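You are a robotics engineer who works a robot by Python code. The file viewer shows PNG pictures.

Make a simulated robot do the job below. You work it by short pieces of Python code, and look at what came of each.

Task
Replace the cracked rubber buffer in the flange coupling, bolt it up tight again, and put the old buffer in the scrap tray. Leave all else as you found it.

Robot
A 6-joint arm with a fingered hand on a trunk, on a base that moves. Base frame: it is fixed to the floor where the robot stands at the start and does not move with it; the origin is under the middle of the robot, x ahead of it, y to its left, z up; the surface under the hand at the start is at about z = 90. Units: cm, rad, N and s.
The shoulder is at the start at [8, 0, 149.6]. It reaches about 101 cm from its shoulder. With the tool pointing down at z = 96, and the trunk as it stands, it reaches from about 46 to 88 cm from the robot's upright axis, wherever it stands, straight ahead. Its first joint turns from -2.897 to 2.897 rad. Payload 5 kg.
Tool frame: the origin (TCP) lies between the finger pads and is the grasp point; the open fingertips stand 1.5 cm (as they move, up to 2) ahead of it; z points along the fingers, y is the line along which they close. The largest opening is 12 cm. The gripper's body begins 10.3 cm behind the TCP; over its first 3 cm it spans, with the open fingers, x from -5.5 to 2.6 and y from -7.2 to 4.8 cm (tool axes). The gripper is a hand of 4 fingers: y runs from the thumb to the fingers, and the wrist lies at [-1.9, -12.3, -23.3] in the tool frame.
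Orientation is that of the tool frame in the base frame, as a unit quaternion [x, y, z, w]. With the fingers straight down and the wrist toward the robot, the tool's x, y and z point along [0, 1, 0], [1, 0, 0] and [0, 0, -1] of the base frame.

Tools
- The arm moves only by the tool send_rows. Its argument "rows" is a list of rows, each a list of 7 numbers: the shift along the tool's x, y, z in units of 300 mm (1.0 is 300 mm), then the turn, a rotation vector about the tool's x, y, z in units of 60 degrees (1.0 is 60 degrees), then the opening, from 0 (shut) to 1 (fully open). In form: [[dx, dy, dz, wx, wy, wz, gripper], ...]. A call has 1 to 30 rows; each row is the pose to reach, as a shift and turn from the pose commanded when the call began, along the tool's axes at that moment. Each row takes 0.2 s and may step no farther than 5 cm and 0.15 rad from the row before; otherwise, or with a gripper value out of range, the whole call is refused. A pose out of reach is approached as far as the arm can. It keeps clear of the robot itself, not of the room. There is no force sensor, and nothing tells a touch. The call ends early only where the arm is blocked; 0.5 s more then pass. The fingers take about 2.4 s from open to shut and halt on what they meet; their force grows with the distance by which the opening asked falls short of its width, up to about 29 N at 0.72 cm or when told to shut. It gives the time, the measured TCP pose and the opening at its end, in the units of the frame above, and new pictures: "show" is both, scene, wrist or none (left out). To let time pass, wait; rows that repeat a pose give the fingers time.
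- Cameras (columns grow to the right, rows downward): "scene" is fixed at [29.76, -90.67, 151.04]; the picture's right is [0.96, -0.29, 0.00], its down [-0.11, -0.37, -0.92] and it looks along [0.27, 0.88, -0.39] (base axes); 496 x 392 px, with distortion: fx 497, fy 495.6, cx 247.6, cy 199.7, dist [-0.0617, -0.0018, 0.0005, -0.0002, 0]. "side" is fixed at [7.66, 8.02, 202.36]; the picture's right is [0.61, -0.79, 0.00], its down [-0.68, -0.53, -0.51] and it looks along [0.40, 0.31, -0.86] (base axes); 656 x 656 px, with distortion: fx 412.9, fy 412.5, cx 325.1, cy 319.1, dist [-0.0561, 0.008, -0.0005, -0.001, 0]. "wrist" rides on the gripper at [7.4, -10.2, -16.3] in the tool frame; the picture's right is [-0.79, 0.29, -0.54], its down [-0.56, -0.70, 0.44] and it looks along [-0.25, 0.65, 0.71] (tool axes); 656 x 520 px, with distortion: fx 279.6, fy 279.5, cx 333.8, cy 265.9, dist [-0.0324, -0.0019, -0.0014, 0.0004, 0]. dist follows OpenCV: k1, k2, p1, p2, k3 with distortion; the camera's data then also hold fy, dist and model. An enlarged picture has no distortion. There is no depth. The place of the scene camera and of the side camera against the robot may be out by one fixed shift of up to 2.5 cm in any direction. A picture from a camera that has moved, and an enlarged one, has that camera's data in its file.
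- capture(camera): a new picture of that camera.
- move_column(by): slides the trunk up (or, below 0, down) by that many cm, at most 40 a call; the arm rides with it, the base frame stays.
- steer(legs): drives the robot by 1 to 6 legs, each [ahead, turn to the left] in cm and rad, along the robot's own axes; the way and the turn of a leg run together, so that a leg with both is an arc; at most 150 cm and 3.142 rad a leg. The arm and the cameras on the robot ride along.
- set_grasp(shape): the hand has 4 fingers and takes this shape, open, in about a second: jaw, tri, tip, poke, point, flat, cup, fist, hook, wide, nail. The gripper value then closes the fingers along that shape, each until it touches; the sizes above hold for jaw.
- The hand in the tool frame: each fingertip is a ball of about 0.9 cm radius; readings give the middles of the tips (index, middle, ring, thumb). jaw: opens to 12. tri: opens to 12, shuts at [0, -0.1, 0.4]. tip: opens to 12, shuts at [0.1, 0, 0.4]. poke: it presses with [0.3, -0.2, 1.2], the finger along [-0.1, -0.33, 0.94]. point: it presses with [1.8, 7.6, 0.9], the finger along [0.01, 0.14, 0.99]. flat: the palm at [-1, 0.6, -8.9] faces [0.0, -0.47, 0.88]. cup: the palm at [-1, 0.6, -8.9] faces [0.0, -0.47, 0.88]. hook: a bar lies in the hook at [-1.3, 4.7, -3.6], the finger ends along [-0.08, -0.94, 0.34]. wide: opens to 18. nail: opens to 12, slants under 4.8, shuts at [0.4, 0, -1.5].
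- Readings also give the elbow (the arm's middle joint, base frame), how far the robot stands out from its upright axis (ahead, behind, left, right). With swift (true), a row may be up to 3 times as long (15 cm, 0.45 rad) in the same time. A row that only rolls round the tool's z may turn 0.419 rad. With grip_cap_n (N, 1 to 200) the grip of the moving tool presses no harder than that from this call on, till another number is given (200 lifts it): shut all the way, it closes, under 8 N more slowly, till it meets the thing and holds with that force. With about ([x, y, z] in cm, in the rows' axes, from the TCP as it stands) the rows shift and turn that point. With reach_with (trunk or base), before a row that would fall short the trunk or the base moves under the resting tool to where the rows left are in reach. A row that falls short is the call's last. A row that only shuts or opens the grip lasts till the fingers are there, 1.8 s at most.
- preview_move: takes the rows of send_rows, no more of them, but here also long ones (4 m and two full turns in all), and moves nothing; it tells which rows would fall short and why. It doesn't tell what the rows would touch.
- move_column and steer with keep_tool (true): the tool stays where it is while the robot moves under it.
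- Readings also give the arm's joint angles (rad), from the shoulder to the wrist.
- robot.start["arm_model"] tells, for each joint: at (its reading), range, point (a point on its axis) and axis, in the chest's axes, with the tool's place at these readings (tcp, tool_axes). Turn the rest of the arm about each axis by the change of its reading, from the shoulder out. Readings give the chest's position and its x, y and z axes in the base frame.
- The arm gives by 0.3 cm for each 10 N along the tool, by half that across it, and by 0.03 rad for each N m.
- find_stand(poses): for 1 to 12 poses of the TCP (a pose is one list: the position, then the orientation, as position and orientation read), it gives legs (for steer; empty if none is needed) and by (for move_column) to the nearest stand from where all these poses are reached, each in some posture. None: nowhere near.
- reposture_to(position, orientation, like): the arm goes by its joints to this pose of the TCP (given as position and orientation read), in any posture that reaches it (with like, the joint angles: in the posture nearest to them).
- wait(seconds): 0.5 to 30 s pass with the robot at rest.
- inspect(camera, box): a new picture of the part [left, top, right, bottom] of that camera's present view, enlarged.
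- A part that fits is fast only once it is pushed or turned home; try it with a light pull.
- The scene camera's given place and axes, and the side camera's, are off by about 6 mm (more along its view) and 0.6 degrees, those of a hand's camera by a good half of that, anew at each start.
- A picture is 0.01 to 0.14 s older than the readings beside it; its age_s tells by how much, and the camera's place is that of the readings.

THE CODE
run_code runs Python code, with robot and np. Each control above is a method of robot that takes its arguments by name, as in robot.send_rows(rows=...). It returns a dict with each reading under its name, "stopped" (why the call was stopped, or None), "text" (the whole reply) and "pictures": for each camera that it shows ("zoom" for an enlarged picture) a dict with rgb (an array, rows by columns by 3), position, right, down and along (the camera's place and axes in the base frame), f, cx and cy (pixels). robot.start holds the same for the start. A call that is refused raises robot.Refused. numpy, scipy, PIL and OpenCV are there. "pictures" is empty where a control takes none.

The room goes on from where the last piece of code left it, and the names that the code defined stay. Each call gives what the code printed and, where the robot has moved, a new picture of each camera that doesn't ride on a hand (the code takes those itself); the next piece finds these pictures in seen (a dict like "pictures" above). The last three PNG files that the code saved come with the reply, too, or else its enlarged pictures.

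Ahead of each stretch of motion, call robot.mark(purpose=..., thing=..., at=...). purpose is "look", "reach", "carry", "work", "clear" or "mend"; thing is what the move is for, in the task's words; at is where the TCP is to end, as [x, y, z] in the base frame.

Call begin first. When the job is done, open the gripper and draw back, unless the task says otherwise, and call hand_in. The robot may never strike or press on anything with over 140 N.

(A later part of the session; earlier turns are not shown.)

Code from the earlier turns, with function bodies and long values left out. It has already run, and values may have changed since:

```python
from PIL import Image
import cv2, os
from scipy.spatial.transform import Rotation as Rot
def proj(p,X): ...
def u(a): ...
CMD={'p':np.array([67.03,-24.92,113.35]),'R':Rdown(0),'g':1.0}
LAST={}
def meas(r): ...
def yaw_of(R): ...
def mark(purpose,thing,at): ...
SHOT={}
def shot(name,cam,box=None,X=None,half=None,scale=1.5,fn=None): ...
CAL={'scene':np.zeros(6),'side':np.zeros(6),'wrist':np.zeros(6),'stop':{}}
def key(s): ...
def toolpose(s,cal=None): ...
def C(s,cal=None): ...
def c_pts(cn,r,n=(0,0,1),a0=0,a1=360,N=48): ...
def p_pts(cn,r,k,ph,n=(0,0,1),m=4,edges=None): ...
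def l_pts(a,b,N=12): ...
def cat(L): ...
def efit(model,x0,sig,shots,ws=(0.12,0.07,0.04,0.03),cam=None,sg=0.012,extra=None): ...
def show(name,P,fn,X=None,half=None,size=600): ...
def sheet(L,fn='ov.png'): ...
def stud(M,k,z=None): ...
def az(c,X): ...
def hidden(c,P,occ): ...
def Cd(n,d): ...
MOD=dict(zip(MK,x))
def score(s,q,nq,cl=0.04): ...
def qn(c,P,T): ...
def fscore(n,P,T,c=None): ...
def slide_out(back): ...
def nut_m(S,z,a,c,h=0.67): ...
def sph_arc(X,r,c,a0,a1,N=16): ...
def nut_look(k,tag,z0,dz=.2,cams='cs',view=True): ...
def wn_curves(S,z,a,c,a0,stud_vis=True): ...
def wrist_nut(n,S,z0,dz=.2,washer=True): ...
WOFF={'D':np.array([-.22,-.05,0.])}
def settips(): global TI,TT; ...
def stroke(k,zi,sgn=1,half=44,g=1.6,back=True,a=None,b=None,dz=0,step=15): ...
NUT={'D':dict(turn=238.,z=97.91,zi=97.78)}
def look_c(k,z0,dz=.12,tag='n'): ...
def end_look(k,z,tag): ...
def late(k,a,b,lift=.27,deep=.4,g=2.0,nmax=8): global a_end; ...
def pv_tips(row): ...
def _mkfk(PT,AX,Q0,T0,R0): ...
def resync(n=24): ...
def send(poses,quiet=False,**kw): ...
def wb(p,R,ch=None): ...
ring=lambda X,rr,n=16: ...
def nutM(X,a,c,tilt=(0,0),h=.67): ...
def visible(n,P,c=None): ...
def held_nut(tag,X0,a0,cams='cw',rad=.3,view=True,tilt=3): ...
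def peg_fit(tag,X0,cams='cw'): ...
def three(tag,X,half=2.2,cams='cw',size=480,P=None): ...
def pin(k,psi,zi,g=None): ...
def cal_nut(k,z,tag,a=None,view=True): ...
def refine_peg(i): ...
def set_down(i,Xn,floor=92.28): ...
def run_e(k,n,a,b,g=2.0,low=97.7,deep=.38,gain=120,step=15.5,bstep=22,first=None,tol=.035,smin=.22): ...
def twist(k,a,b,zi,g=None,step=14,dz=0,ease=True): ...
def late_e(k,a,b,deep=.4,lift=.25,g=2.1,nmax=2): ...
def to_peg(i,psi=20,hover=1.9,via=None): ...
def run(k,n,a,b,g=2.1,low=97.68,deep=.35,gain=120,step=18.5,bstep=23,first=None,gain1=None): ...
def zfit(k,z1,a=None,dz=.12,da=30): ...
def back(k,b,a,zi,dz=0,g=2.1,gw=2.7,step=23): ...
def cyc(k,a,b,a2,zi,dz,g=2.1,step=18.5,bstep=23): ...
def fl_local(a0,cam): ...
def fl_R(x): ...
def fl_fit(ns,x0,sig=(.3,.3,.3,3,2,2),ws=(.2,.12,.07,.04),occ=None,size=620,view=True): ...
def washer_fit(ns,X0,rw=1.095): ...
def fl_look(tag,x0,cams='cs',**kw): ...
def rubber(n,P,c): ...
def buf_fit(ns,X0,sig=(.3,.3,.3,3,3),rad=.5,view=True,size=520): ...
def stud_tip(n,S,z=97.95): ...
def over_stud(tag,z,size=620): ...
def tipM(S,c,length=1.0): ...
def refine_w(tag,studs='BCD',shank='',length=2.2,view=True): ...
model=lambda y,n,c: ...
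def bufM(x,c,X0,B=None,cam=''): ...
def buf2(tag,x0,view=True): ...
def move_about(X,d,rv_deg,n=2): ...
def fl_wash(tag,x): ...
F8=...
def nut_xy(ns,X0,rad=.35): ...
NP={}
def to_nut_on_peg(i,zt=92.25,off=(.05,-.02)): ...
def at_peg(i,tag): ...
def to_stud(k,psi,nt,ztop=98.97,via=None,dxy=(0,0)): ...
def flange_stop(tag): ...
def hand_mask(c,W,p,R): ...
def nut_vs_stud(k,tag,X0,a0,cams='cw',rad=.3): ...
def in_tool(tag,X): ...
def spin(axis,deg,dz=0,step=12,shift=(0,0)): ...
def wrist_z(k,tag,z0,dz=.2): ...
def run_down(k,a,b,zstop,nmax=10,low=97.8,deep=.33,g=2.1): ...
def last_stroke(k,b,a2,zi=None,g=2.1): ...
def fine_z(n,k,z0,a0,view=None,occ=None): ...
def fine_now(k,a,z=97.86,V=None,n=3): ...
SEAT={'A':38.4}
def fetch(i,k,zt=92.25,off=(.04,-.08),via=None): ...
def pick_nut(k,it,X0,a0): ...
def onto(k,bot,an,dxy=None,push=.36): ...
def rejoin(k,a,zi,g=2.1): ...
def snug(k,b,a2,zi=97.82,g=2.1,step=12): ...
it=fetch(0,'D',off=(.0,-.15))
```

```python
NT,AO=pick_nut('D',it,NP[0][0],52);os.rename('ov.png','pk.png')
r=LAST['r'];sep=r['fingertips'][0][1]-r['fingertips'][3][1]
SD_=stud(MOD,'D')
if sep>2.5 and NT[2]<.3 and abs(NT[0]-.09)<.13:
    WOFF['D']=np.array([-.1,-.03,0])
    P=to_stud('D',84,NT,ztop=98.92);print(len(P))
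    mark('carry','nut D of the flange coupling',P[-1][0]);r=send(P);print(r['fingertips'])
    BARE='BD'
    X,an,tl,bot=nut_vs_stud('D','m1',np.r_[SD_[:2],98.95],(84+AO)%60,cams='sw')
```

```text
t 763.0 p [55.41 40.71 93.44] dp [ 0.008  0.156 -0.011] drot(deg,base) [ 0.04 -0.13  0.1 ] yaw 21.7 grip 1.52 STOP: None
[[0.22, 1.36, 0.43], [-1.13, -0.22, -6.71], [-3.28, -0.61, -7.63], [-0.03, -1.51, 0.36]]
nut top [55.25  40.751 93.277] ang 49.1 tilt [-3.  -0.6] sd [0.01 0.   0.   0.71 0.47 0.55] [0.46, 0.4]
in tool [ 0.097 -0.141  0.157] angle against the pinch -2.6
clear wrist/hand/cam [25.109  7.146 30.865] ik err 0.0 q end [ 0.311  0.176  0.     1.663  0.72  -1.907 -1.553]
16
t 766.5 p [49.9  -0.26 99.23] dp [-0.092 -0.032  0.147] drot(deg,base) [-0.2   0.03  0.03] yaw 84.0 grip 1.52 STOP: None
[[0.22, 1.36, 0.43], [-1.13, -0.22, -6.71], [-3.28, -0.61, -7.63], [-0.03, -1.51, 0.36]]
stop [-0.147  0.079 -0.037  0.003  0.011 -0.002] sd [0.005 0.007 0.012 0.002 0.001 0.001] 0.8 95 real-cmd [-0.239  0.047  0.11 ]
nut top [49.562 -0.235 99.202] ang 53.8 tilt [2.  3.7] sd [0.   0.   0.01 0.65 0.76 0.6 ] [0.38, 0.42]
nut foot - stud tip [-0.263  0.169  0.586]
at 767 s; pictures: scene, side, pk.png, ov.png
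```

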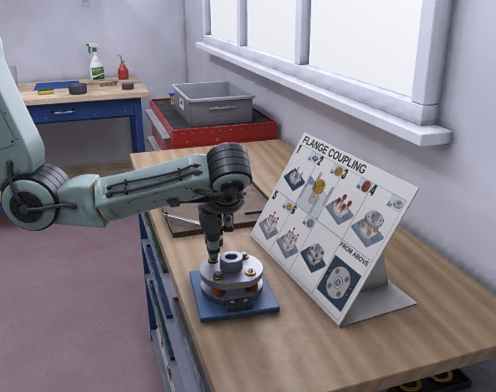

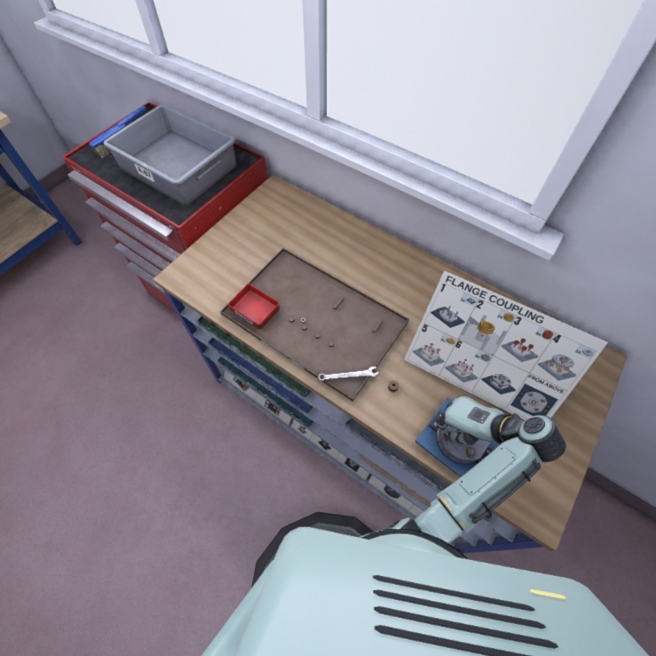

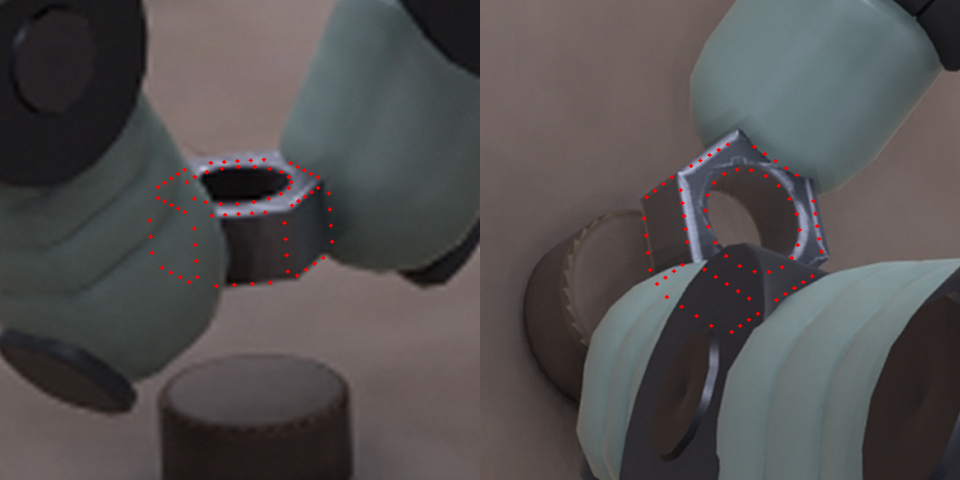

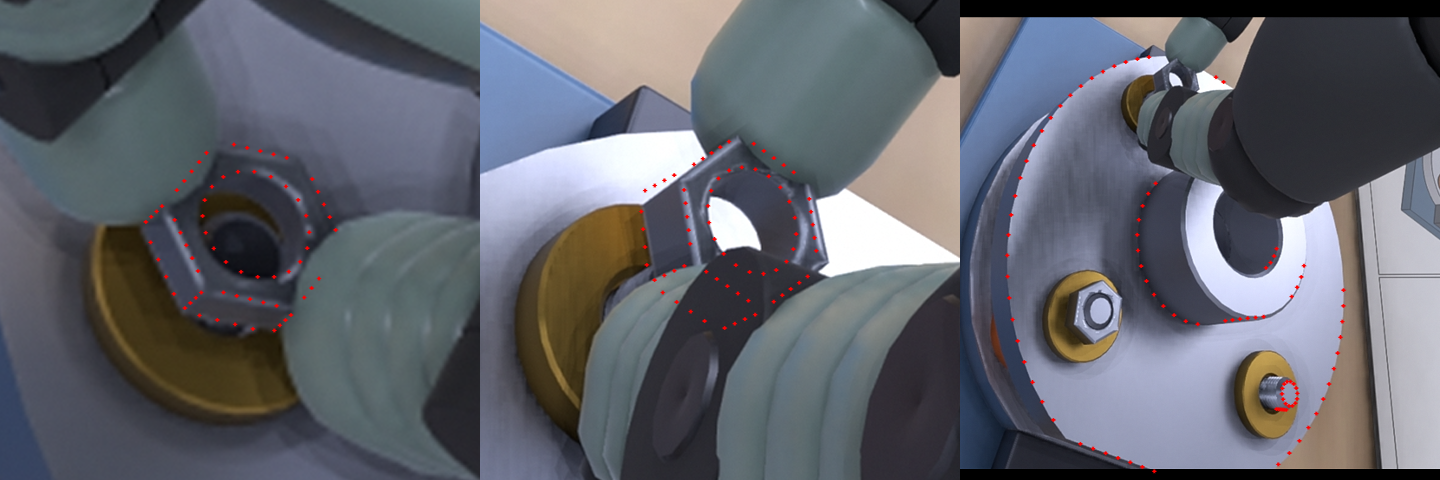

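```python
print('in tool now',in_tool('m1',X),'at the pick',NT)
def finger_hidden(n,W,c,p,R):
    """points hidden by the two finger ends"""
    ft=np.array(SHOT[n]['r']['fingertips']);cam=c['position'];v=W-cam;dist=np.linalg.norm(v,axis=1);v=v/dist[:,None];out=np.zeros(len(W),bool)
    for a,b,r_ in((ft[3],ft[3]+[0,-1.25,-2.3],.95),(ft[3]+[0,-1.25,-2.3],ft[3]+[0,-2.6,-6],1.3),(ft[0],ft[0]+[.1,.9,-2.2],.85),(ft[0]+[.1,.9,-2.2],ft[0]+[.2,3.5,-5],1.1)):
        for f in np.linspace(0,1,8):
            Y=p+R@(a+f*(b-a));t=v@(Y-cam);dd=np.linalg.norm(cam+t[:,None]*v-Y,axis=1)
            out|=(dd<r_)&(t-np.sqrt(np.maximum(r_**2-dd**2,0))<dist+.02)
    return out
def nutM2(X,a,c,h=.67):
    b=az(c,X);near=[i for i in range(6) if np.cos(np.radians(a+30+60*i-b))>.2];far=[i for i in range(6) if np.cos(np.radians(a+30+60*i-b))<0]
    L=[p_pts(X-[0,0,.03],.755,6,a,m=6,edges=far),p_pts(X-[0,0,.015],.74,6,a,m=6,edges=near),p_pts(X-[0,0,h-.03],.755,6,a,m=6,edges=near),c_pts(X-[0,0,.02],.43,N=24)]
    for i in range(6):
        if np.cos(np.radians(a+60*i-b))>-.1: v=X+.752*u(a+60*i);L.append(l_pts(v-[0,0,.12],v-[0,0,h-.12],4))
    el=np.arcsin((c['position']-X)[2]/np.linalg.norm(c['position']-X));sh=h/np.tan(el)
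    if sh<.7:
        al=np.degrees(np.arccos(sh/2/.42))-12;L.append(c_pts(X-[0,0,h-.03],.42,a0=b+180-al,a1=b+180+al,N=12))
    return cat(L)
def held2(tag,X0,a0,cams,tl0=(0,0),tilt=4,sig=.2):
    ns=[c_+tag for c_ in cams];p,R=toolpose(SHOT['w'+tag]);X0=np.array(X0);LC={}
    for n in ns:
        c=C(n);P,T=nutM2(X0,a0,c);m=~finger_hidden(n,P,c,p,R)&visible(n,P,c);LC[n]=(P[m]-X0,T[m])
    def model(x,n,c):
        Rt=Rot.from_rotvec(np.radians([x[4],x[5],x[3]])).as_matrix();return LC[n][0]@Rt.T+x[:3],LC[n][1]@Rt.T
    ns=[n for n in ns if len(LC[n][0])>5];best=None;rng=np.random.default_rng(0)
    for j in range(7):
        x0=np.r_[X0,0,tl0]+(0 if j==0 else rng.normal(size=6)*[.05,.05,.06,2,2,2])
        x,sd=efit(model,x0,[sig]*3+[5,tilt,tilt],ns,ws=(.08,.05,.03));sc=[fscore(n,*model(x,n,C(n))) for n in ns]
        if best is None or sum(sc)>best[0]: best=(sum(sc),x,sc)
    _,x,sc=best;bot=x[:3]+Rot.from_rotvec(np.radians([x[4],x[5],0])).apply([0,0,-.67])
    print('nut top',x[:3].round(3),'ang %.1f'%(a0+x[3]),'tilt',x[4:].round(1),sc)
    return x[:3],a0+x[3],x[4:],bot,[show(n,model(x,n,C(n))[0],None,X=x[:3]-[0,0,.4],half=1.7,size=500) for n in ns]
shot('cm1','scene',X=np.r_[SD_[:2],98.6],half=3.5,fn='t');os.remove('t.png')
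X,an,tl,bot,V=held2('m1',X,52,'csw');print('foot - tip',(bot-SD_).round(3),'in tool',in_tool('m1',X));sheet(V)
```

```text
in tool now [ 0.184 -0.075 -0.011] at the pick [ 0.097 -0.141  0.157]
nut top [49.516 -0.213 99.265] ang 55.1 tilt [ 0.8 -0.6] [0.61, 0.58]
foot - tip [-0.258  0.177  0.646] in tool [ 0.233 -0.055 -0.071]
at 767 s; pictures: ov.png
```

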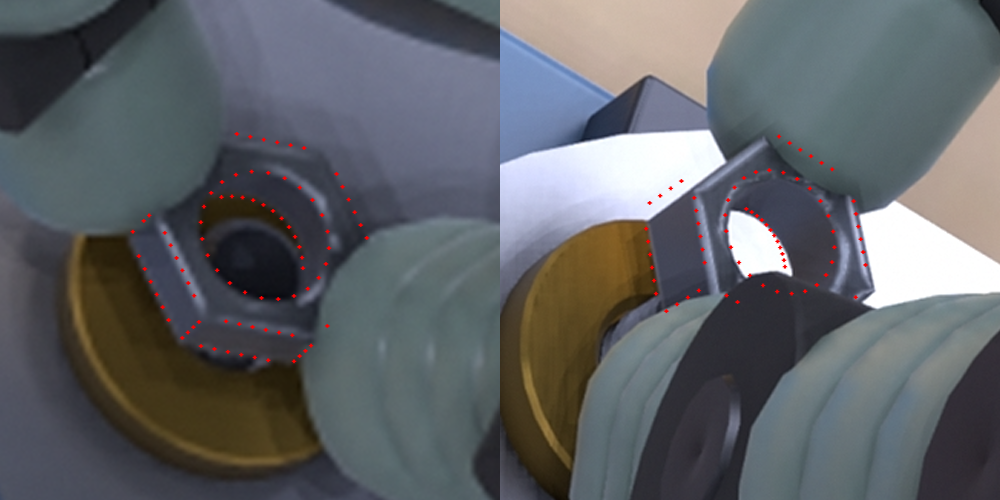

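```python
def grid_nut(tag,X0,a0,cams,rng=.32,st=.025):
    ns=[c_+tag for c_ in cams];p,R=toolpose(SHOT['w'+tag]);g=np.arange(-rng,rng+1e-6,st);D=np.stack(np.meshgrid(g,g,g,indexing='ij'),-1).reshape(-1,3);best=None
    for a in a0+np.array([-4,0,4.]):
        tot=0
        for n in ns:
            c=C(n);P,T=nutM2(X0,a,c);m=~finger_hidden(n,P,c,p,R)
            if m.sum()<6: continue
            q,nq=qn(c,P[m],T[m]);J=(proj(c,X0+np.eye(3)*.1)-proj(c,X0))*10
            tot=tot+score(SHOT[n],q[None]+(D@J)[:,None],nq)
        i=tot.argmax()
        if best is None or tot[i]>best[0]: best=(tot[i],X0+D[i],a)
    return best
def nut_vs_stud(k,tag,X0,a0,cams='cw',shots=True):
    S=stud(MOD,k);v=[]
    if shots: three(tag,np.r_[S[:2],98.5],cams=cams);v=[cv2.resize(flange_stop(tag),(500,500))]
    s,X,a=grid_nut(tag,np.array(X0),a0,cams);X,an,tl,bot,V=held2(tag,X,a,cams,sig=.05)
    print('grid %.2f'%s,'foot - tip',(bot-S).round(3),'in tool',in_tool(tag,X).round(3));sheet(V+v);return X,an,tl,bot
X,an,tl,bot=nut_vs_stud('D','m1',[49.53,-.35,99.2],52,'sw',shots=False)
```

```text
nut top [49.478 -0.208 99.32 ] ang 56.5 tilt [-0.3 -1.8] [0.68, 0.5]
grid 1.16 foot - tip [-0.282  0.169  0.702] in tool [ 0.272 -0.051 -0.126]
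at 767 s; pictures: ov.png
```

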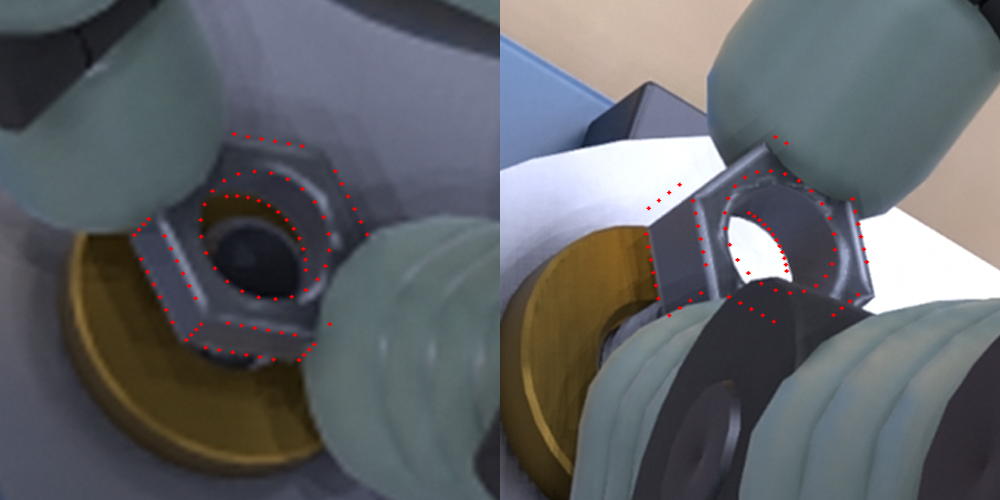

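```python
def wash_near(k,ns,occ_pose=None):
    X0=stud(MOD,k,96.7);LC={}
    for n in ns:
        c=C(n);a=az(c,X0);P,T=cat([c_pts(X0+[0,0,.44],1.095,a0=a+100,a1=a+260,N=24),c_pts(X0+[0,0,.02],1.095,a0=a-80,a1=a+80,N=24)])
        m=visible(n,P,c)&~hidden(c,P,[(F8[:3],2.45,96.7,99.27),(stud(MOD,k),.8,97.2,99.4)])
        if occ_pose: m&=~finger_hidden(n,P,c,*occ_pose)
        LC[n]=(P[m],T[m])
    ns=[n for n in ns if len(LC[n][0])>4]
    x,sd=efit(lambda x,n,c:(LC[n][0]+np.r_[x,0],LC[n][1]),[0.,0.],[.06,.06],ns,ws=(.1,.06,.04));print('washer',k,x.round(3),sd.round(3));return X0+np.r_[x,0]
def flange_stop(tag,k=None,Wk=None,take=True):
    n='wF'+tag
    if take: shot(n,'wrist',X=F8[:3]+[0,0,.8],half=9,fn='t');os.remove('t.png')
    s=SHOT[n];p,R=meas(s['r']);ky=key(s)
    x0=np.r_[(CMD['p']-p)*.4+[0,-.05,-.08],Rot.from_matrix(CMD['R']@R.T).as_rotvec()*.5];CAL['stop'][ky]=x0;c=C(n)
    P,T=fl_local(az(c,F8[:3])-F8[3],'');m=P[:,2]>-.1;W=P[m]@fl_R(F8).T+F8[:3];T=T[m]@fl_R(F8).T
    h=hidden(c,W,[(F8[:3],2.3,F8[2],F8[2]+2.57)])&(np.linalg.norm(W[:,:2]-F8[:2],axis=1)>2.6)
    L=[(W[~h],T[~h])]
    for q_ in 'ABCD':
        S=stud(MOD,q_)
        if hidden(c,S[None],[(F8[:3],2.6,F8[2],F8[2]+2.57)])[0] or q_==k: continue
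        if q_ in SEAT: L+=[nut_m(S,97.83,SEAT[q_],c),c_pts(S,.30,N=10)]
        else: L.append(tipM(S,c,.65))
    W,T=cat(L);q=proj(c,W);Hh,Ww=np.array(s['rgb'].shape[:2])*s['scale'];ok=(q[:,0]>8)&(q[:,1]>8)&(q[:,0]<Ww-8)&(q[:,1]<Hh-8)
    ok&=~hand_mask(c,W,p,R)&visible(n,W,c);CV={n:(W[ok],T[ok])}
    if Wk is not None:
        a=az(c,Wk);P,T=cat([c_pts(Wk+[0,0,.44],1.095,a0=a+100,a1=a+260,N=30),c_pts(Wk+[0,0,.02],1.095,a0=a-80,a1=a+80,N=30)])
        m=visible('w'+tag,P)&~finger_hidden('w'+tag,P,C('w'+tag),p,R)&~hidden(c,P,[(F8[:3],2.45,96.7,99.27),(stud(MOD,k),.85,97.2,99.4)]);CV['w'+tag]=(P[m],T[m])
    x,sd=efit(lambda x,n,c:CV[n],x0,[.1]*3+[.004]*3,list(CV),ws=(.2,.12,.07,.04),cam=lambda x,n:Cd(n,x));CAL['stop'][ky]=x
    print('stop',x.round(3),'sd',sd.round(3),[fscore(n_,*CV[n_]) for n_ in CV],'real-cmd',(p+x[:3]-CMD['p']).round(3))
    return show(n,np.concatenate([v[0] for v in CV.values()]),None,X=F8[:3],half=8,size=500)
WD=wash_near('D',['sm1','cm1'],meas(LAST['r']))
v=flange_stop('m1','D',WD,take=False);Image.fromarray(cv2.resize(v,(900,900))).save('fs.png')
X,an,tl,bot=nut_vs_stud('D','m1',[49.53,-.3,99.25],52,'sw',shots=False)
```

```text
washer D [-0.002 -0.029] [0.003 0.004]
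stop [-0.169  0.052 -0.073  0.004  0.008  0.004] sd [0.004 0.003 0.009 0.001 0.001 0.001] [0.84, 0.88] real-cmd [-0.261  0.02   0.074]
nut top [49.537 -0.217 99.174] ang 57.1 tilt [ 0.2 -2.1] [0.67, 0.6]
grid 1.18 foot - tip [-0.22   0.167  0.556] in tool [ 0.192 -0.028 -0.017]
at 767 s; pictures: fs.png, ov.png
```

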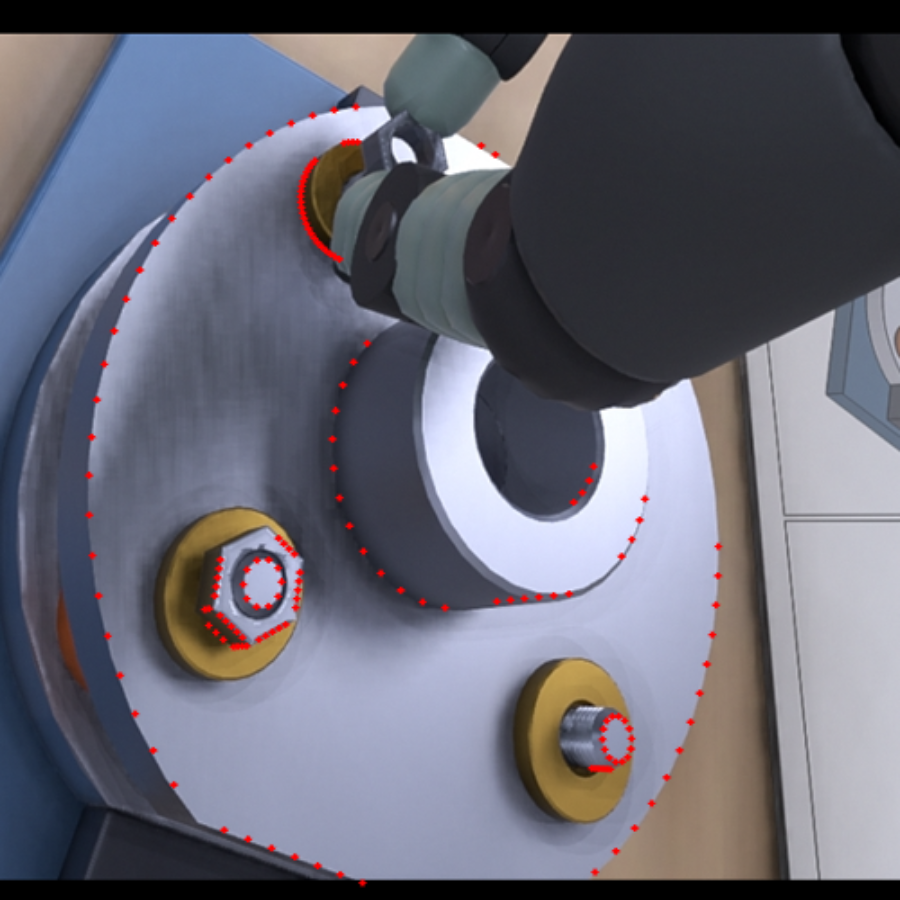

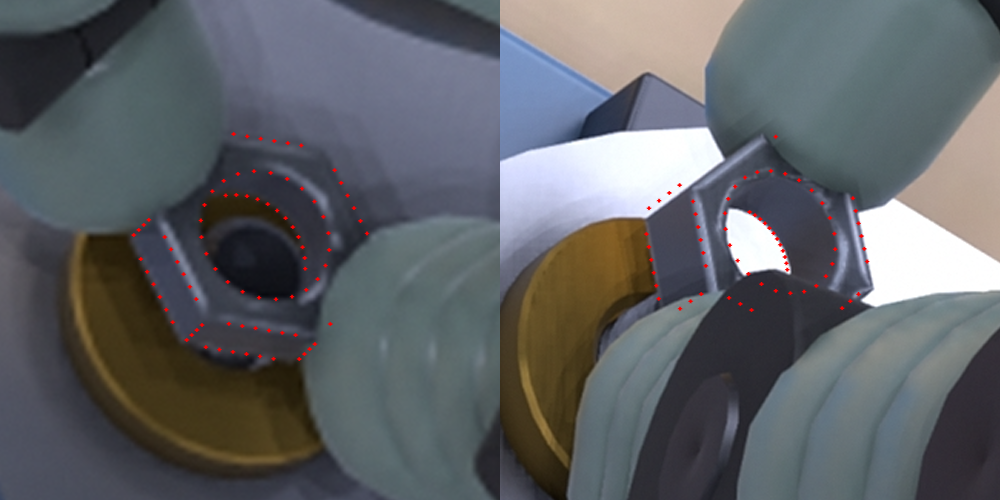

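```python
def held3(tag,X0,a0,cams,tr=(-8,-4,0,4,8),view=True):
    ns=[c_+tag for c_ in cams];p,R=toolpose(SHOT['w'+tag]);X0=np.array(X0);LC={}
    for n in ns:
        c=C(n);P,T=nutM2(X0,a0,c);m=~finger_hidden(n,P,c,p,R)&visible(n,P,c)
        if m.sum()>5: LC[n]=(P[m]-X0,T[m])
    ns=list(LC);g=np.arange(-.2,.201,.025);D=np.stack(np.meshgrid(g,g,g,indexing='ij'),-1).reshape(-1,3);out=[]
    def model(x,n,c):
        Rt=Rot.from_rotvec(np.radians([x[4],x[5],0])).as_matrix()@Rot.from_euler('z',x[3],degrees=True).as_matrix();return LC[n][0]@Rt.T+x[:3],LC[n][1]@Rt.T
    cs={n:C(n) for n in ns};J={n:(proj(cs[n],X0+np.eye(3)*.1)-proj(cs[n],X0))*10 for n in ns}
    for tx in tr:
        for ty in tr:
            for da in(-4,0,4):
                tot=0
                for n in ns:
                    q,nq=qn(cs[n],*model(np.r_[X0,da,tx,ty],n,None));tot=tot+score(SHOT[n],q[None]+(D@J[n])[:,None],nq)
                i=tot.argmax();out.append((tot[i],np.r_[X0+D[i],da,tx,ty]))
    out.sort(key=lambda t:-t[0]);res=[]
    for s,x0 in out[:5]:
        x,sd=efit(model,x0,[.05]*3+[3,3,3],ns,ws=(.04,.03));res.append((sum(fscore(n,*model(x,n,cs[n])) for n in ns),x))
    res.sort(key=lambda t:-t[0])
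    for s,x in res[:3]: print(' %.2f'%s,x.round(2))
    x=res[0][1];bot=x[:3]+Rot.from_rotvec(np.radians([x[4],x[5],0])).apply([0,0,-.67])
    return x[:3],a0+x[3],x[4:],bot,[show(n,model(x,n,cs[n])[0],None,X=x[:3]-[0,0,.4],half=1.7,size=500) for n in ns]
X,an,tl,bot,V=held3('m1',[49.54,-.25,99.2],54,'sw');print('foot - tip',(bot-SD_).round(3),in_tool('m1',X));sheet(V)
```

```text
1.29 [49.54 -0.22 99.17  2.91  0.32 -2.24]
 1.25 [49.53 -0.22 99.19  3.   -0.   -2.07]
 1.25 [49.53 -0.22 99.19  2.92 -0.12 -2.17]
foot - tip [-0.217  0.165  0.55 ] [ 0.191 -0.03  -0.011]
at 767 s; pictures: ov.png
```

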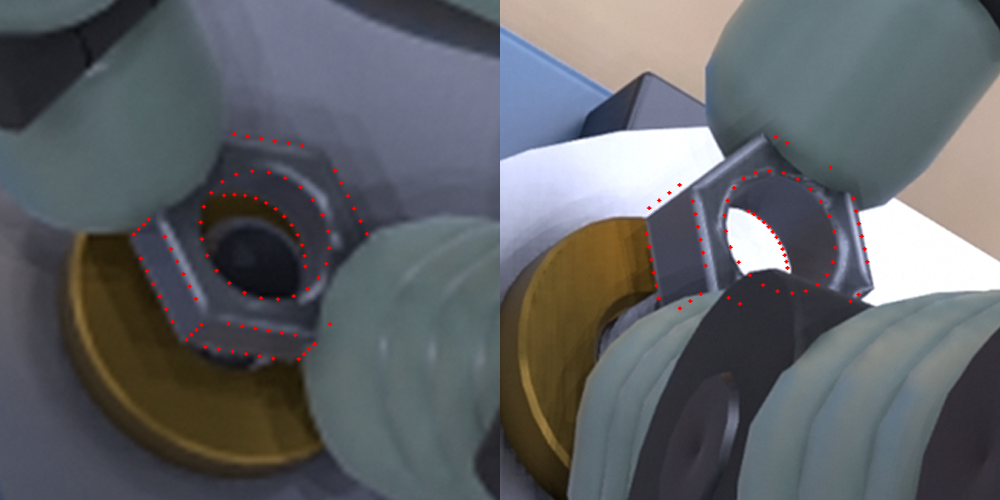

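```python
import inspect
d=np.array([.215,-.15,-.45]);ps=CMD['p'].copy()
mark('carry','nut D of the flange coupling',ps+d)
r=send([(ps+d*[.8,.8,.5],CMD['R'],0),(ps+d,CMD['R'],0)],grip_cap_n=5);print(r['fingertips'])
X1=X+d
three('m2',X1,cams='csw');v=flange_stop('m2','D',WD)
X,an,tl,bot,V=held3('m2',X1,56,'sw');print(X,an,tl,bot-SD_);sheet(V+[v])
```

```text
t 767.3 p [50.2  -0.29 98.53] dp [-0.007  0.088 -0.103] drot(deg,base) [-0.32  0.03  0.03] yaw 84.0 grip 1.52 STOP: None
[[0.22, 1.36, 0.43], [-1.13, -0.22, -6.71], [-3.28, -0.61, -7.63], [-0.03, -1.51, 0.36]]
stop [-0.108 -0.032 -0.164  0.005  0.007  0.002] sd [0.004 0.003 0.009 0.001 0.001 0.001] [0.84, 0.84] real-cmd [-0.115  0.056 -0.267]
 1.30 [49.86 -0.32 98.62  0.85  1.75 -2.23]
 1.30 [49.86 -0.33 98.62  1.65  1.81 -2.21]
 1.30 [49.86 -0.32 98.62  0.99  1.94 -2.12]
[49.861 -0.324 98.624] 56.849808512872 [ 1.751 -2.23 ] [0.106 0.077 0.006]
at 767 s; pictures: scene, side, ov.png
```

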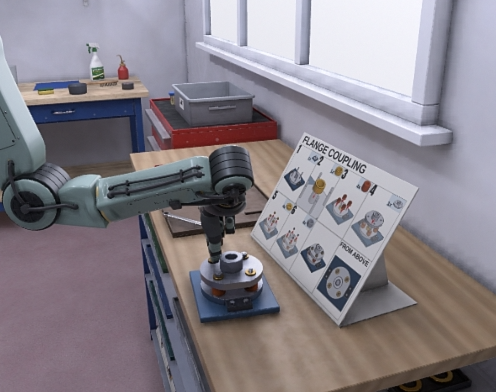

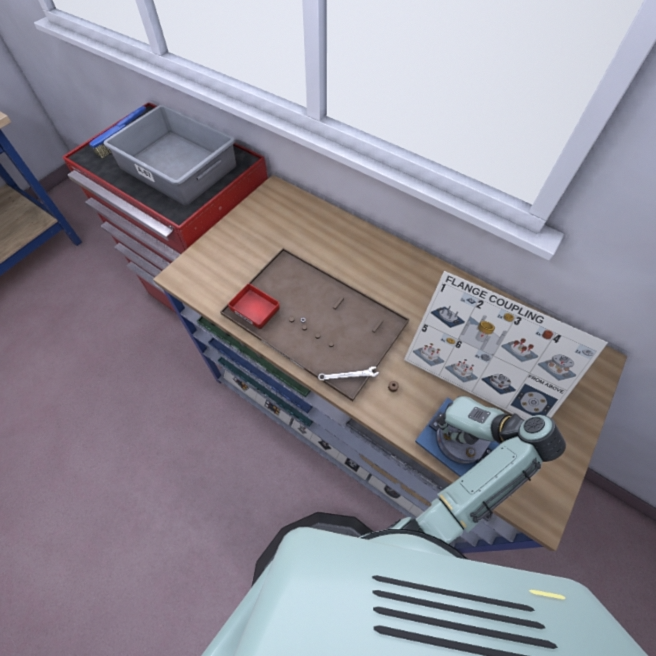

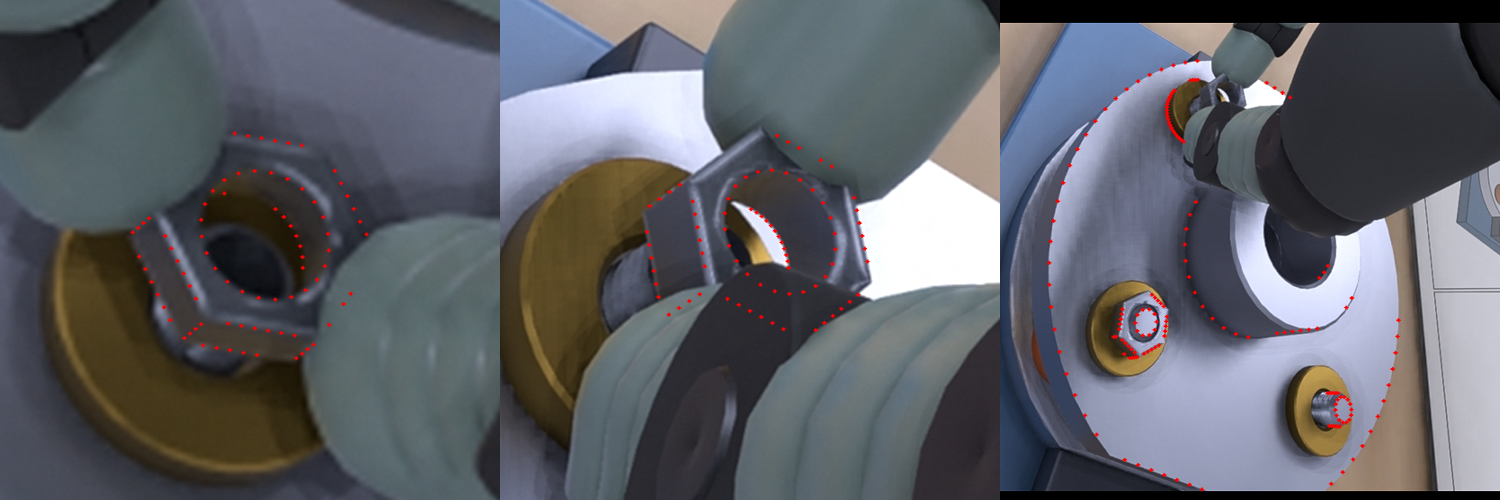

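```python
V=[]
for n in ['sm2','wm2']:
    c=C(n)
    P=np.r_[tipM(SD_,c,.65)[0],c_pts(WD+[0,0,.46],1.095,N=40)[0]]
    V.append(show(n,P,None,X=SD_+[0,0,.1],half=1.5,size=750))
sheet(V)
```

```text
at 767 s; pictures: ov.png
```

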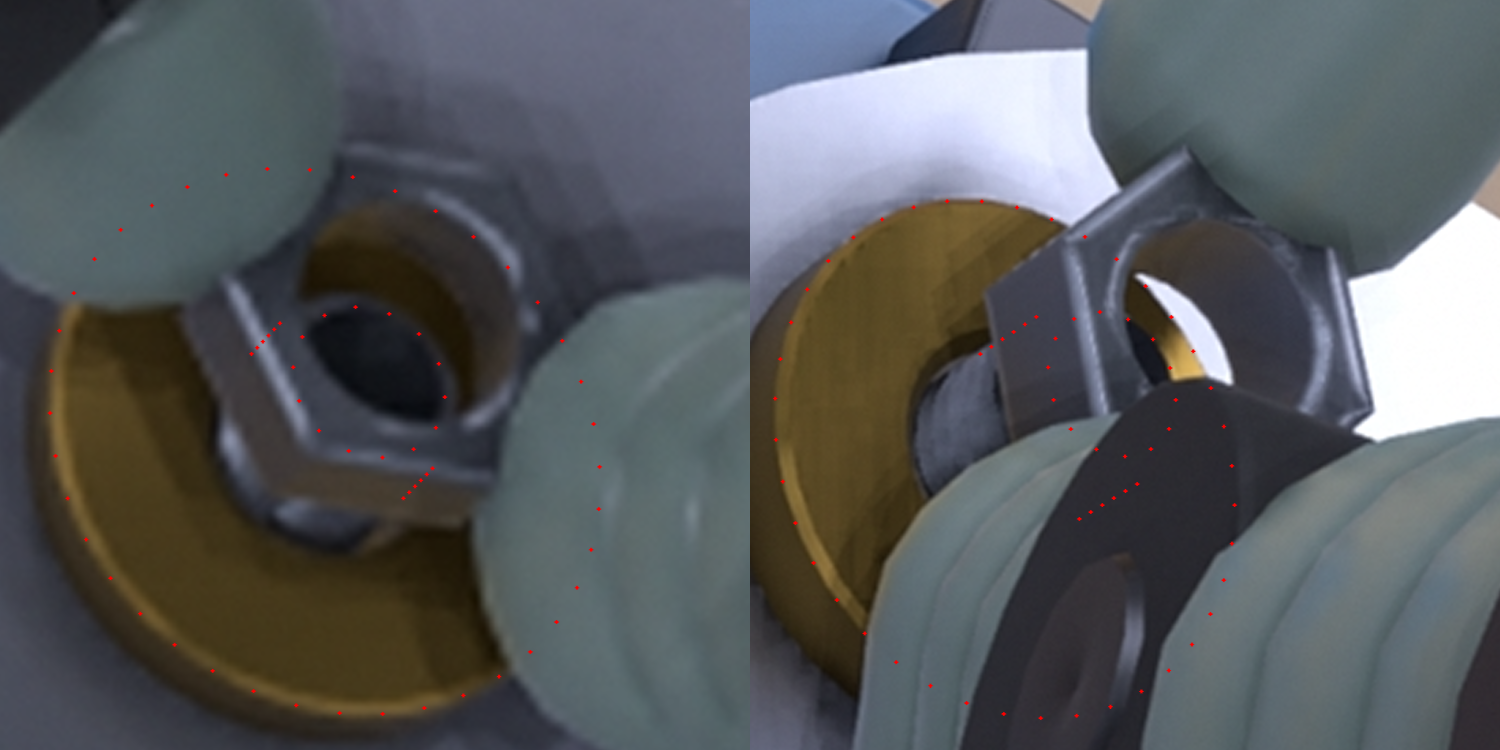

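```python
onto('D',bot+[0,0,.03],an,dxy=(-.085,-.06))
X1=X+[-.085,-.06,-.3]
three('m3',X1,cams='sw');v=flange_stop('m3','D',WD)
X,an,tl,bot,V=held3('m3',X1,an,'sw');print(X,an,tl,bot-SD_);sheet(V+[v])
print(in_tool('m3',X))
```

```text
t 768.4 p [50.1  -0.41 98.3 ] dp [-0.022  0.028  0.063] drot(deg,base) [-0.32 -0.08  0.03] yaw 84.0 grip 1.36 STOP: None
[[0.22, 1.36, 0.43], [-1.13, -0.22, -6.71], [-3.28, -0.61, -7.63], [0.01, -1.42, 0.31]]
stop [-0.061  0.048 -0.073  0.008  0.007  0.004] sd [0.004 0.003 0.009 0.001 0.001 0.001] [0.82, 0.87] real-cmd [-0.083  0.076 -0.01 ]
 1.30 [49.76 -0.38 98.38  0.41 -0.09 -0.3 ]
 1.30 [49.75 -0.38 98.41  1.05  1.14 -0.73]
 1.29 [49.75 -0.38 98.39  0.77  1.35 -0.41]
[49.759 -0.376 98.381] 57.26053079287086 [-0.091 -0.295] [-0.019  0.003 -0.237]
[ 0.278 -0.035 -0.154]
at 768 s; pictures: scene, side, ov.png
```

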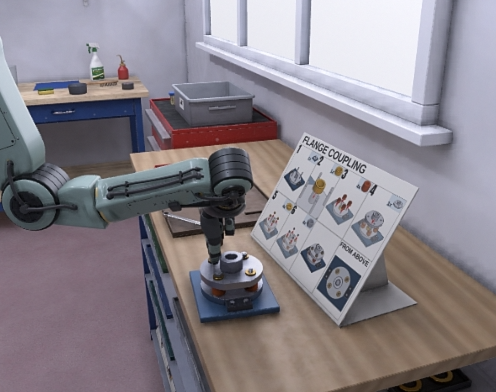

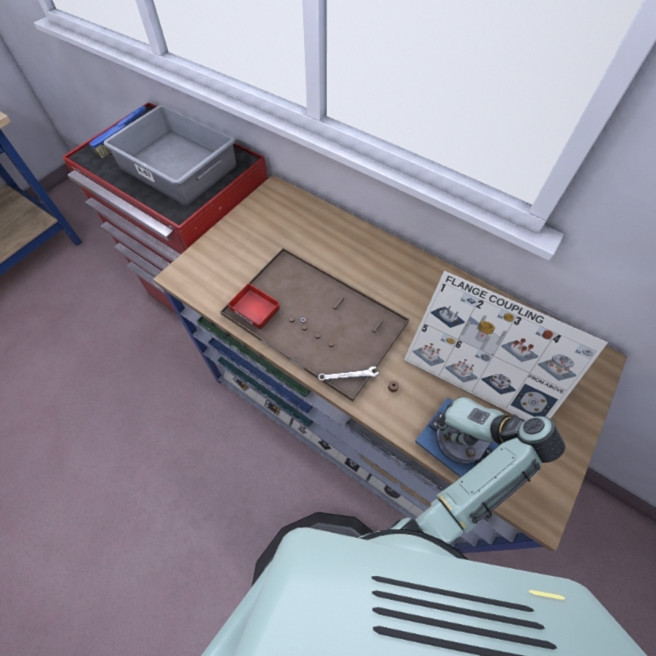

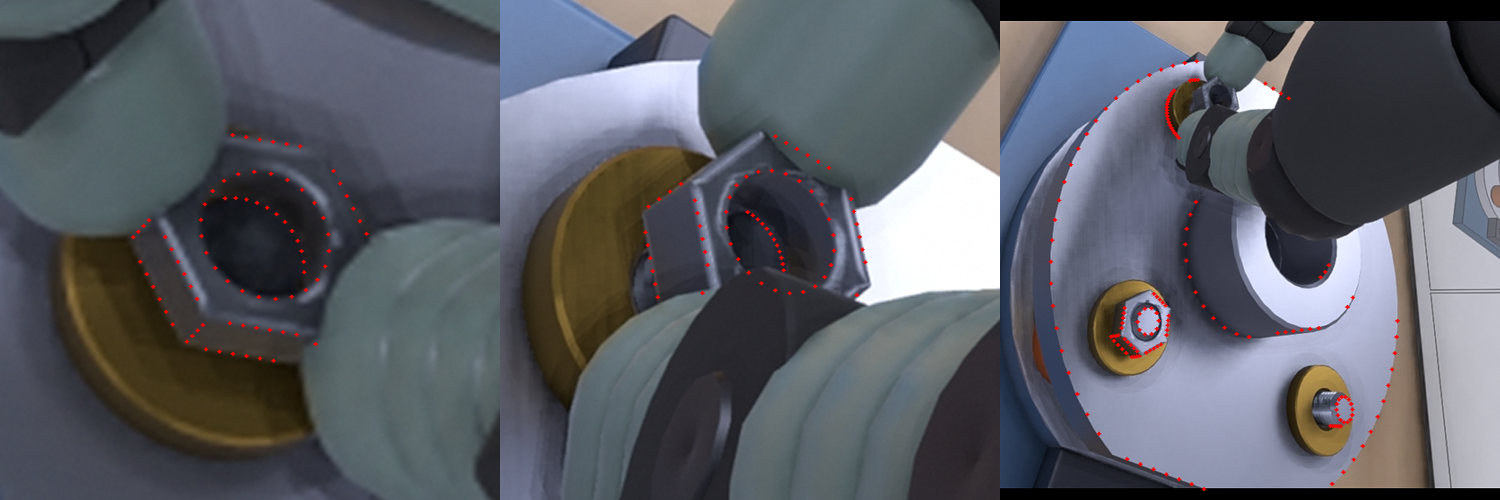

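```python
nt=in_tool('m3',X);AXC=CMD['p']+CMD['R']@nt;print(AXC)
P=spin(AXC,-100,dz=-.06,shift=(.03,.07))
mark('work','nut D of the flange coupling',P[-1][0])
r=send(P,grip_cap_n=8);print(r['fingertips'][0],r['fingertips'][3])
res,v1=zfit('D',98.32,(an-100)%60,dz=.15);print(res)
p0=np.array(r['position']);pc=CMD['p'].copy()
r=send([(pc+[0,0,.32],CMD['R'],0)]);print(r['fingertips'][0],r['fingertips'][3],'rose',np.array(r['position'])-p0)
res,v2=zfit('D',98.4,(an-100)%60,dz=.25);print(res);sheet([v1,v2])
```

```text
[49.841 -0.45  98.39 ]
t 771.6 p [49.87 -0.81 98.32] dp [ 0.036 -0.15   0.143] drot(deg,base) [-0.01 -0.28 -0.19] yaw -16.2 grip 0.98 STOP: None
[0.24, 1.04, 0.36] [0.04, -1.07, 0.15]
(98.297, 20.3, 0.22)
t 772.7 p [49.85 -0.61 98.48] dp [ 0.016  0.05  -0.017] drot(deg,base) [-0.06 -0.03 -0.1 ] yaw -16.1 grip 0.94 STOP: None
[0.24, 1.04, 0.36] [0.04, -1.07, 0.15] rose [-0.02  0.2   0.16]
(98.295, 21.8, 0.22)
at 773 s; pictures: scene, side, ov.png
```

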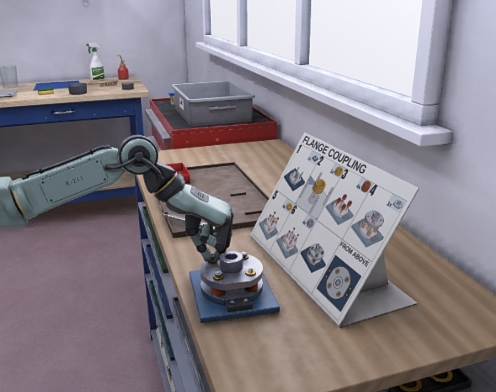

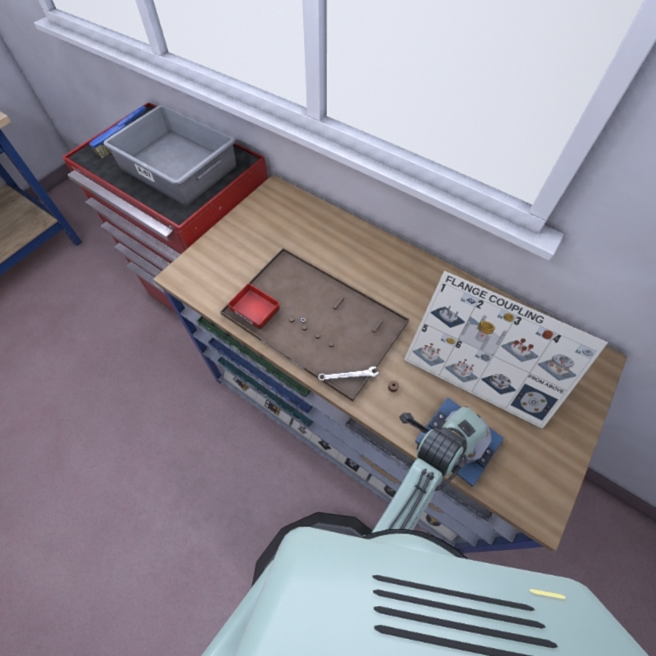

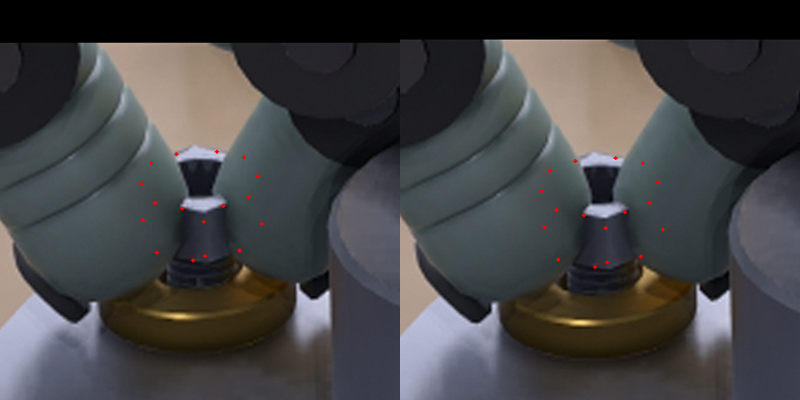

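```python
WOFF['D']=np.array([-.14,-.03,0]);NUT['D']={'z':98.296,'zi':97.97,'turn':-97.,'a':20.}
mark('work','nut D of the flange coupling',pin('D',91,97.97)[0])
r=send([(CMD['p'],CMD['R'],2.1/12)],grip_cap_n=10);print(r['fingertips'])
res,v=zfit('D',98.3,20,dz=.12);print(res)
shot('wx','wrist',X=SD_+[0,0,.3],half=3,fn='t');os.remove('t.png')
sheet([v,cv2.resize(show('wx',np.zeros((1,3)),None,X=SD_+[0,0,.3],half=2.2,size=400),(400,400))])
```

```text
t 774.2 p [49.9  -0.39 98.65] dp [0.066 0.27  0.153] drot(deg,base) [ 0.01 -0.12  0.06] yaw -15.9 grip 1.96 STOP: None
[[0.15, 1.65, 0.5], [-1.02, -0.35, -6.08], [-3.27, -0.8, -7.03], [-0.11, -1.86, 0.32]]
(98.3, 24.5, 0.81)
at 774 s; pictures: scene, side, ov.png
```

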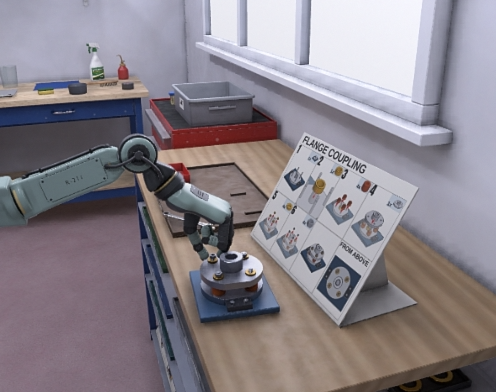

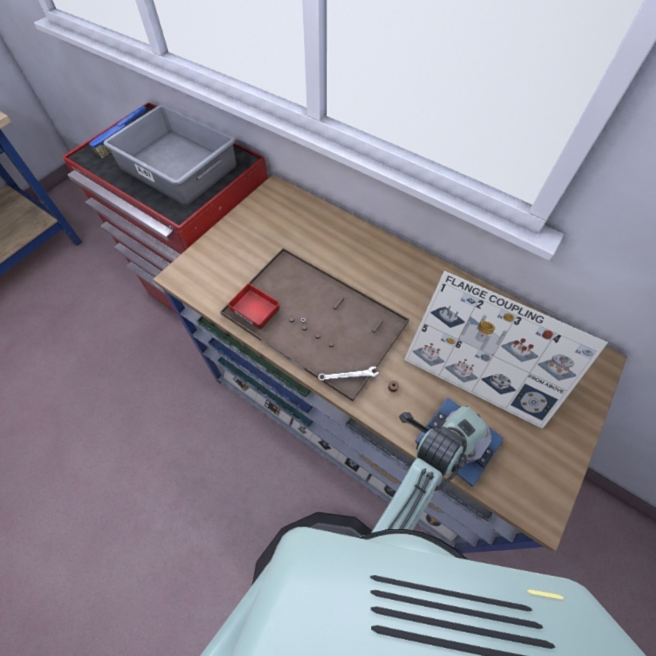

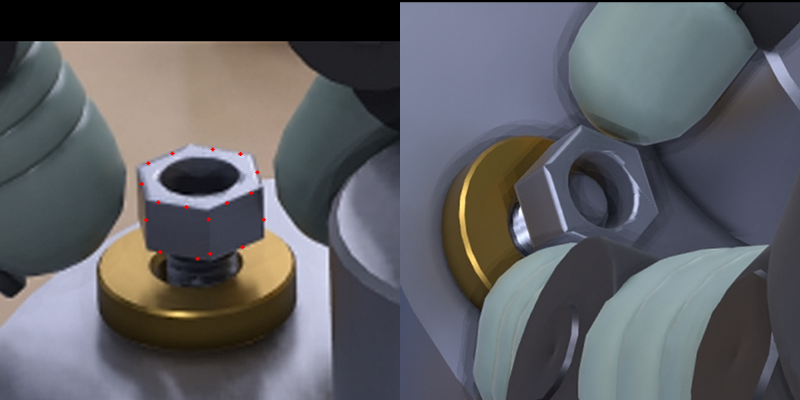

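```python
def run_d(k,a,b,zstop,nmax=10,low=97.8,deep=.33,g=2.1,rej=False):
    """the fingers stand open near b; each stroke ends open at b, where the scene camera sees the nut"""
    N=NUT[k];V=[]
    for j in range(nmax):
        if N['z']<zstop: break
        z1=N['z']-.041;zi0=max(low,N['z']-deep);zi1=max(low,z1-deep);y=round(yaw_of(CMD['R']),1)
        if rej and j==0: P=[pin(k,y+6,zi0,g)]+twist(k,y+6,a,zi0,g,step=23)
        else: P=twist(k,y,a,N['zi'],g,step=23,dz=zi0-N['zi'])
        P+=[pin(k,a,zi0,0)]+twist(k,a,b,zi0,0,step=18.5,dz=zi1-zi0)+[pin(k,b,zi1,g)];N['zi']=zi1
        mark('work','nut %s of the flange coupling'%k,P[-1][0])
        r=send(P,quiet=True);res,v=zfit(k,z1);V.append(v)
        print('t',r['time_s'],'fit',res,'dz %.3f'%(res[0]-N['z']),'dp',(np.array(r['position'])-CMD['p']).round(2),r['fingertips'][0],r['fingertips'][3])
        if res[2]<.22: print('unsure');N['z']=z1;break
        dz=res[0]-N['z'];N['z']=res[0];N['a']=res[1]
        if dz>-.008: print('no progress');break
    if V: sheet(V[-3:])
NUT['D']['z']=98.30
run_d('D',91,-17,97.9,nmax=2,rej=True)
```

```text
t 780.5 fit (98.257, 25.5, 0.79) dz -0.043 dp [-0.01  0.12  0.37] [0.25, 1.83, 0.57] [-0.06, -2.1, 0.38]
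t 786.6 fit (98.217, 24.0, 0.79) dz -0.040 dp [-0.02  0.11  0.4 ] [0.21, 1.93, 0.54] [-0.06, -2.1, 0.38]
at 787 s; pictures: scene, side, ov.png
```

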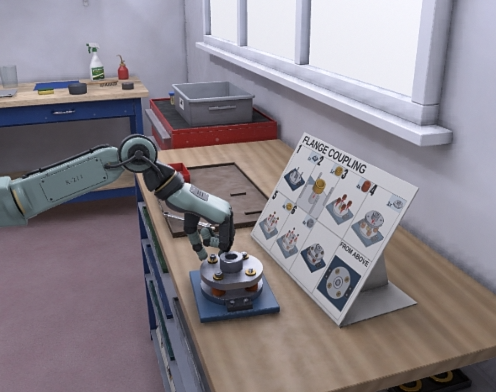

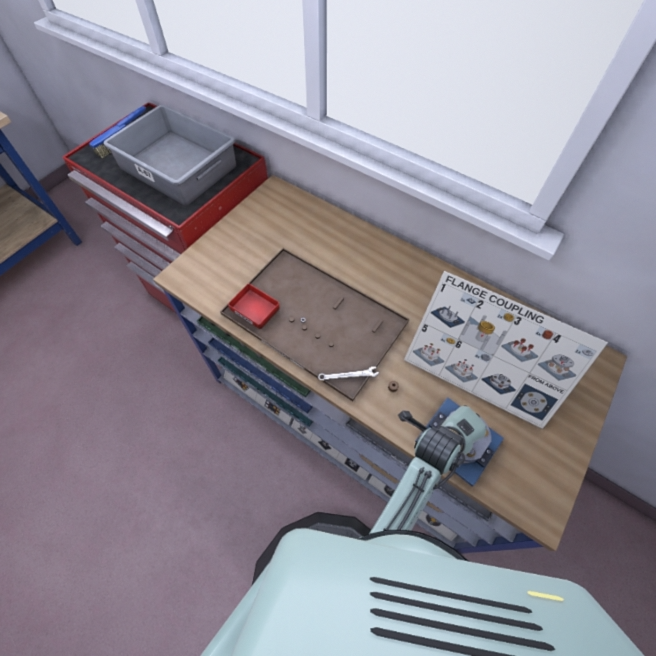

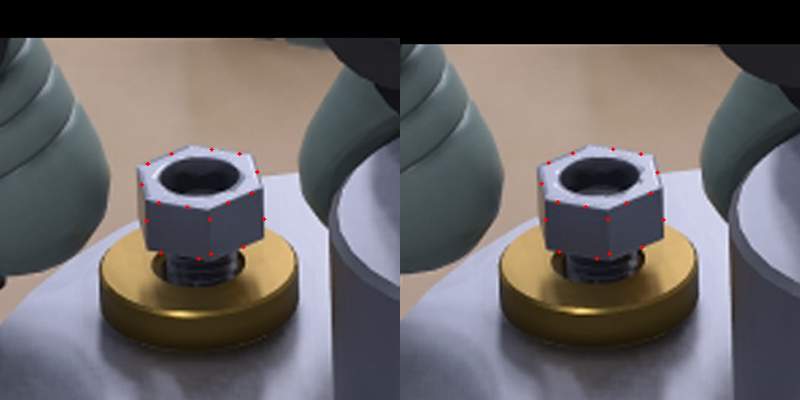

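```python
run_d('D',91,-17,97.9,nmax=2,g=1.8)
```

```text
t 792.6 fit (98.196, 22.5, 0.78) dz -0.021 dp [-0.03  0.08  0.42] [0.24, 1.8, 0.42] [0.0, -1.83, 0.26]
t 798.5 fit (98.154, 27.0, 0.81) dz -0.042 dp [-0.12  0.1   0.26] [0.18, 1.81, 0.5] [0.0, -1.83, 0.26]
at 798 s; pictures: scene, side, ov.png
```

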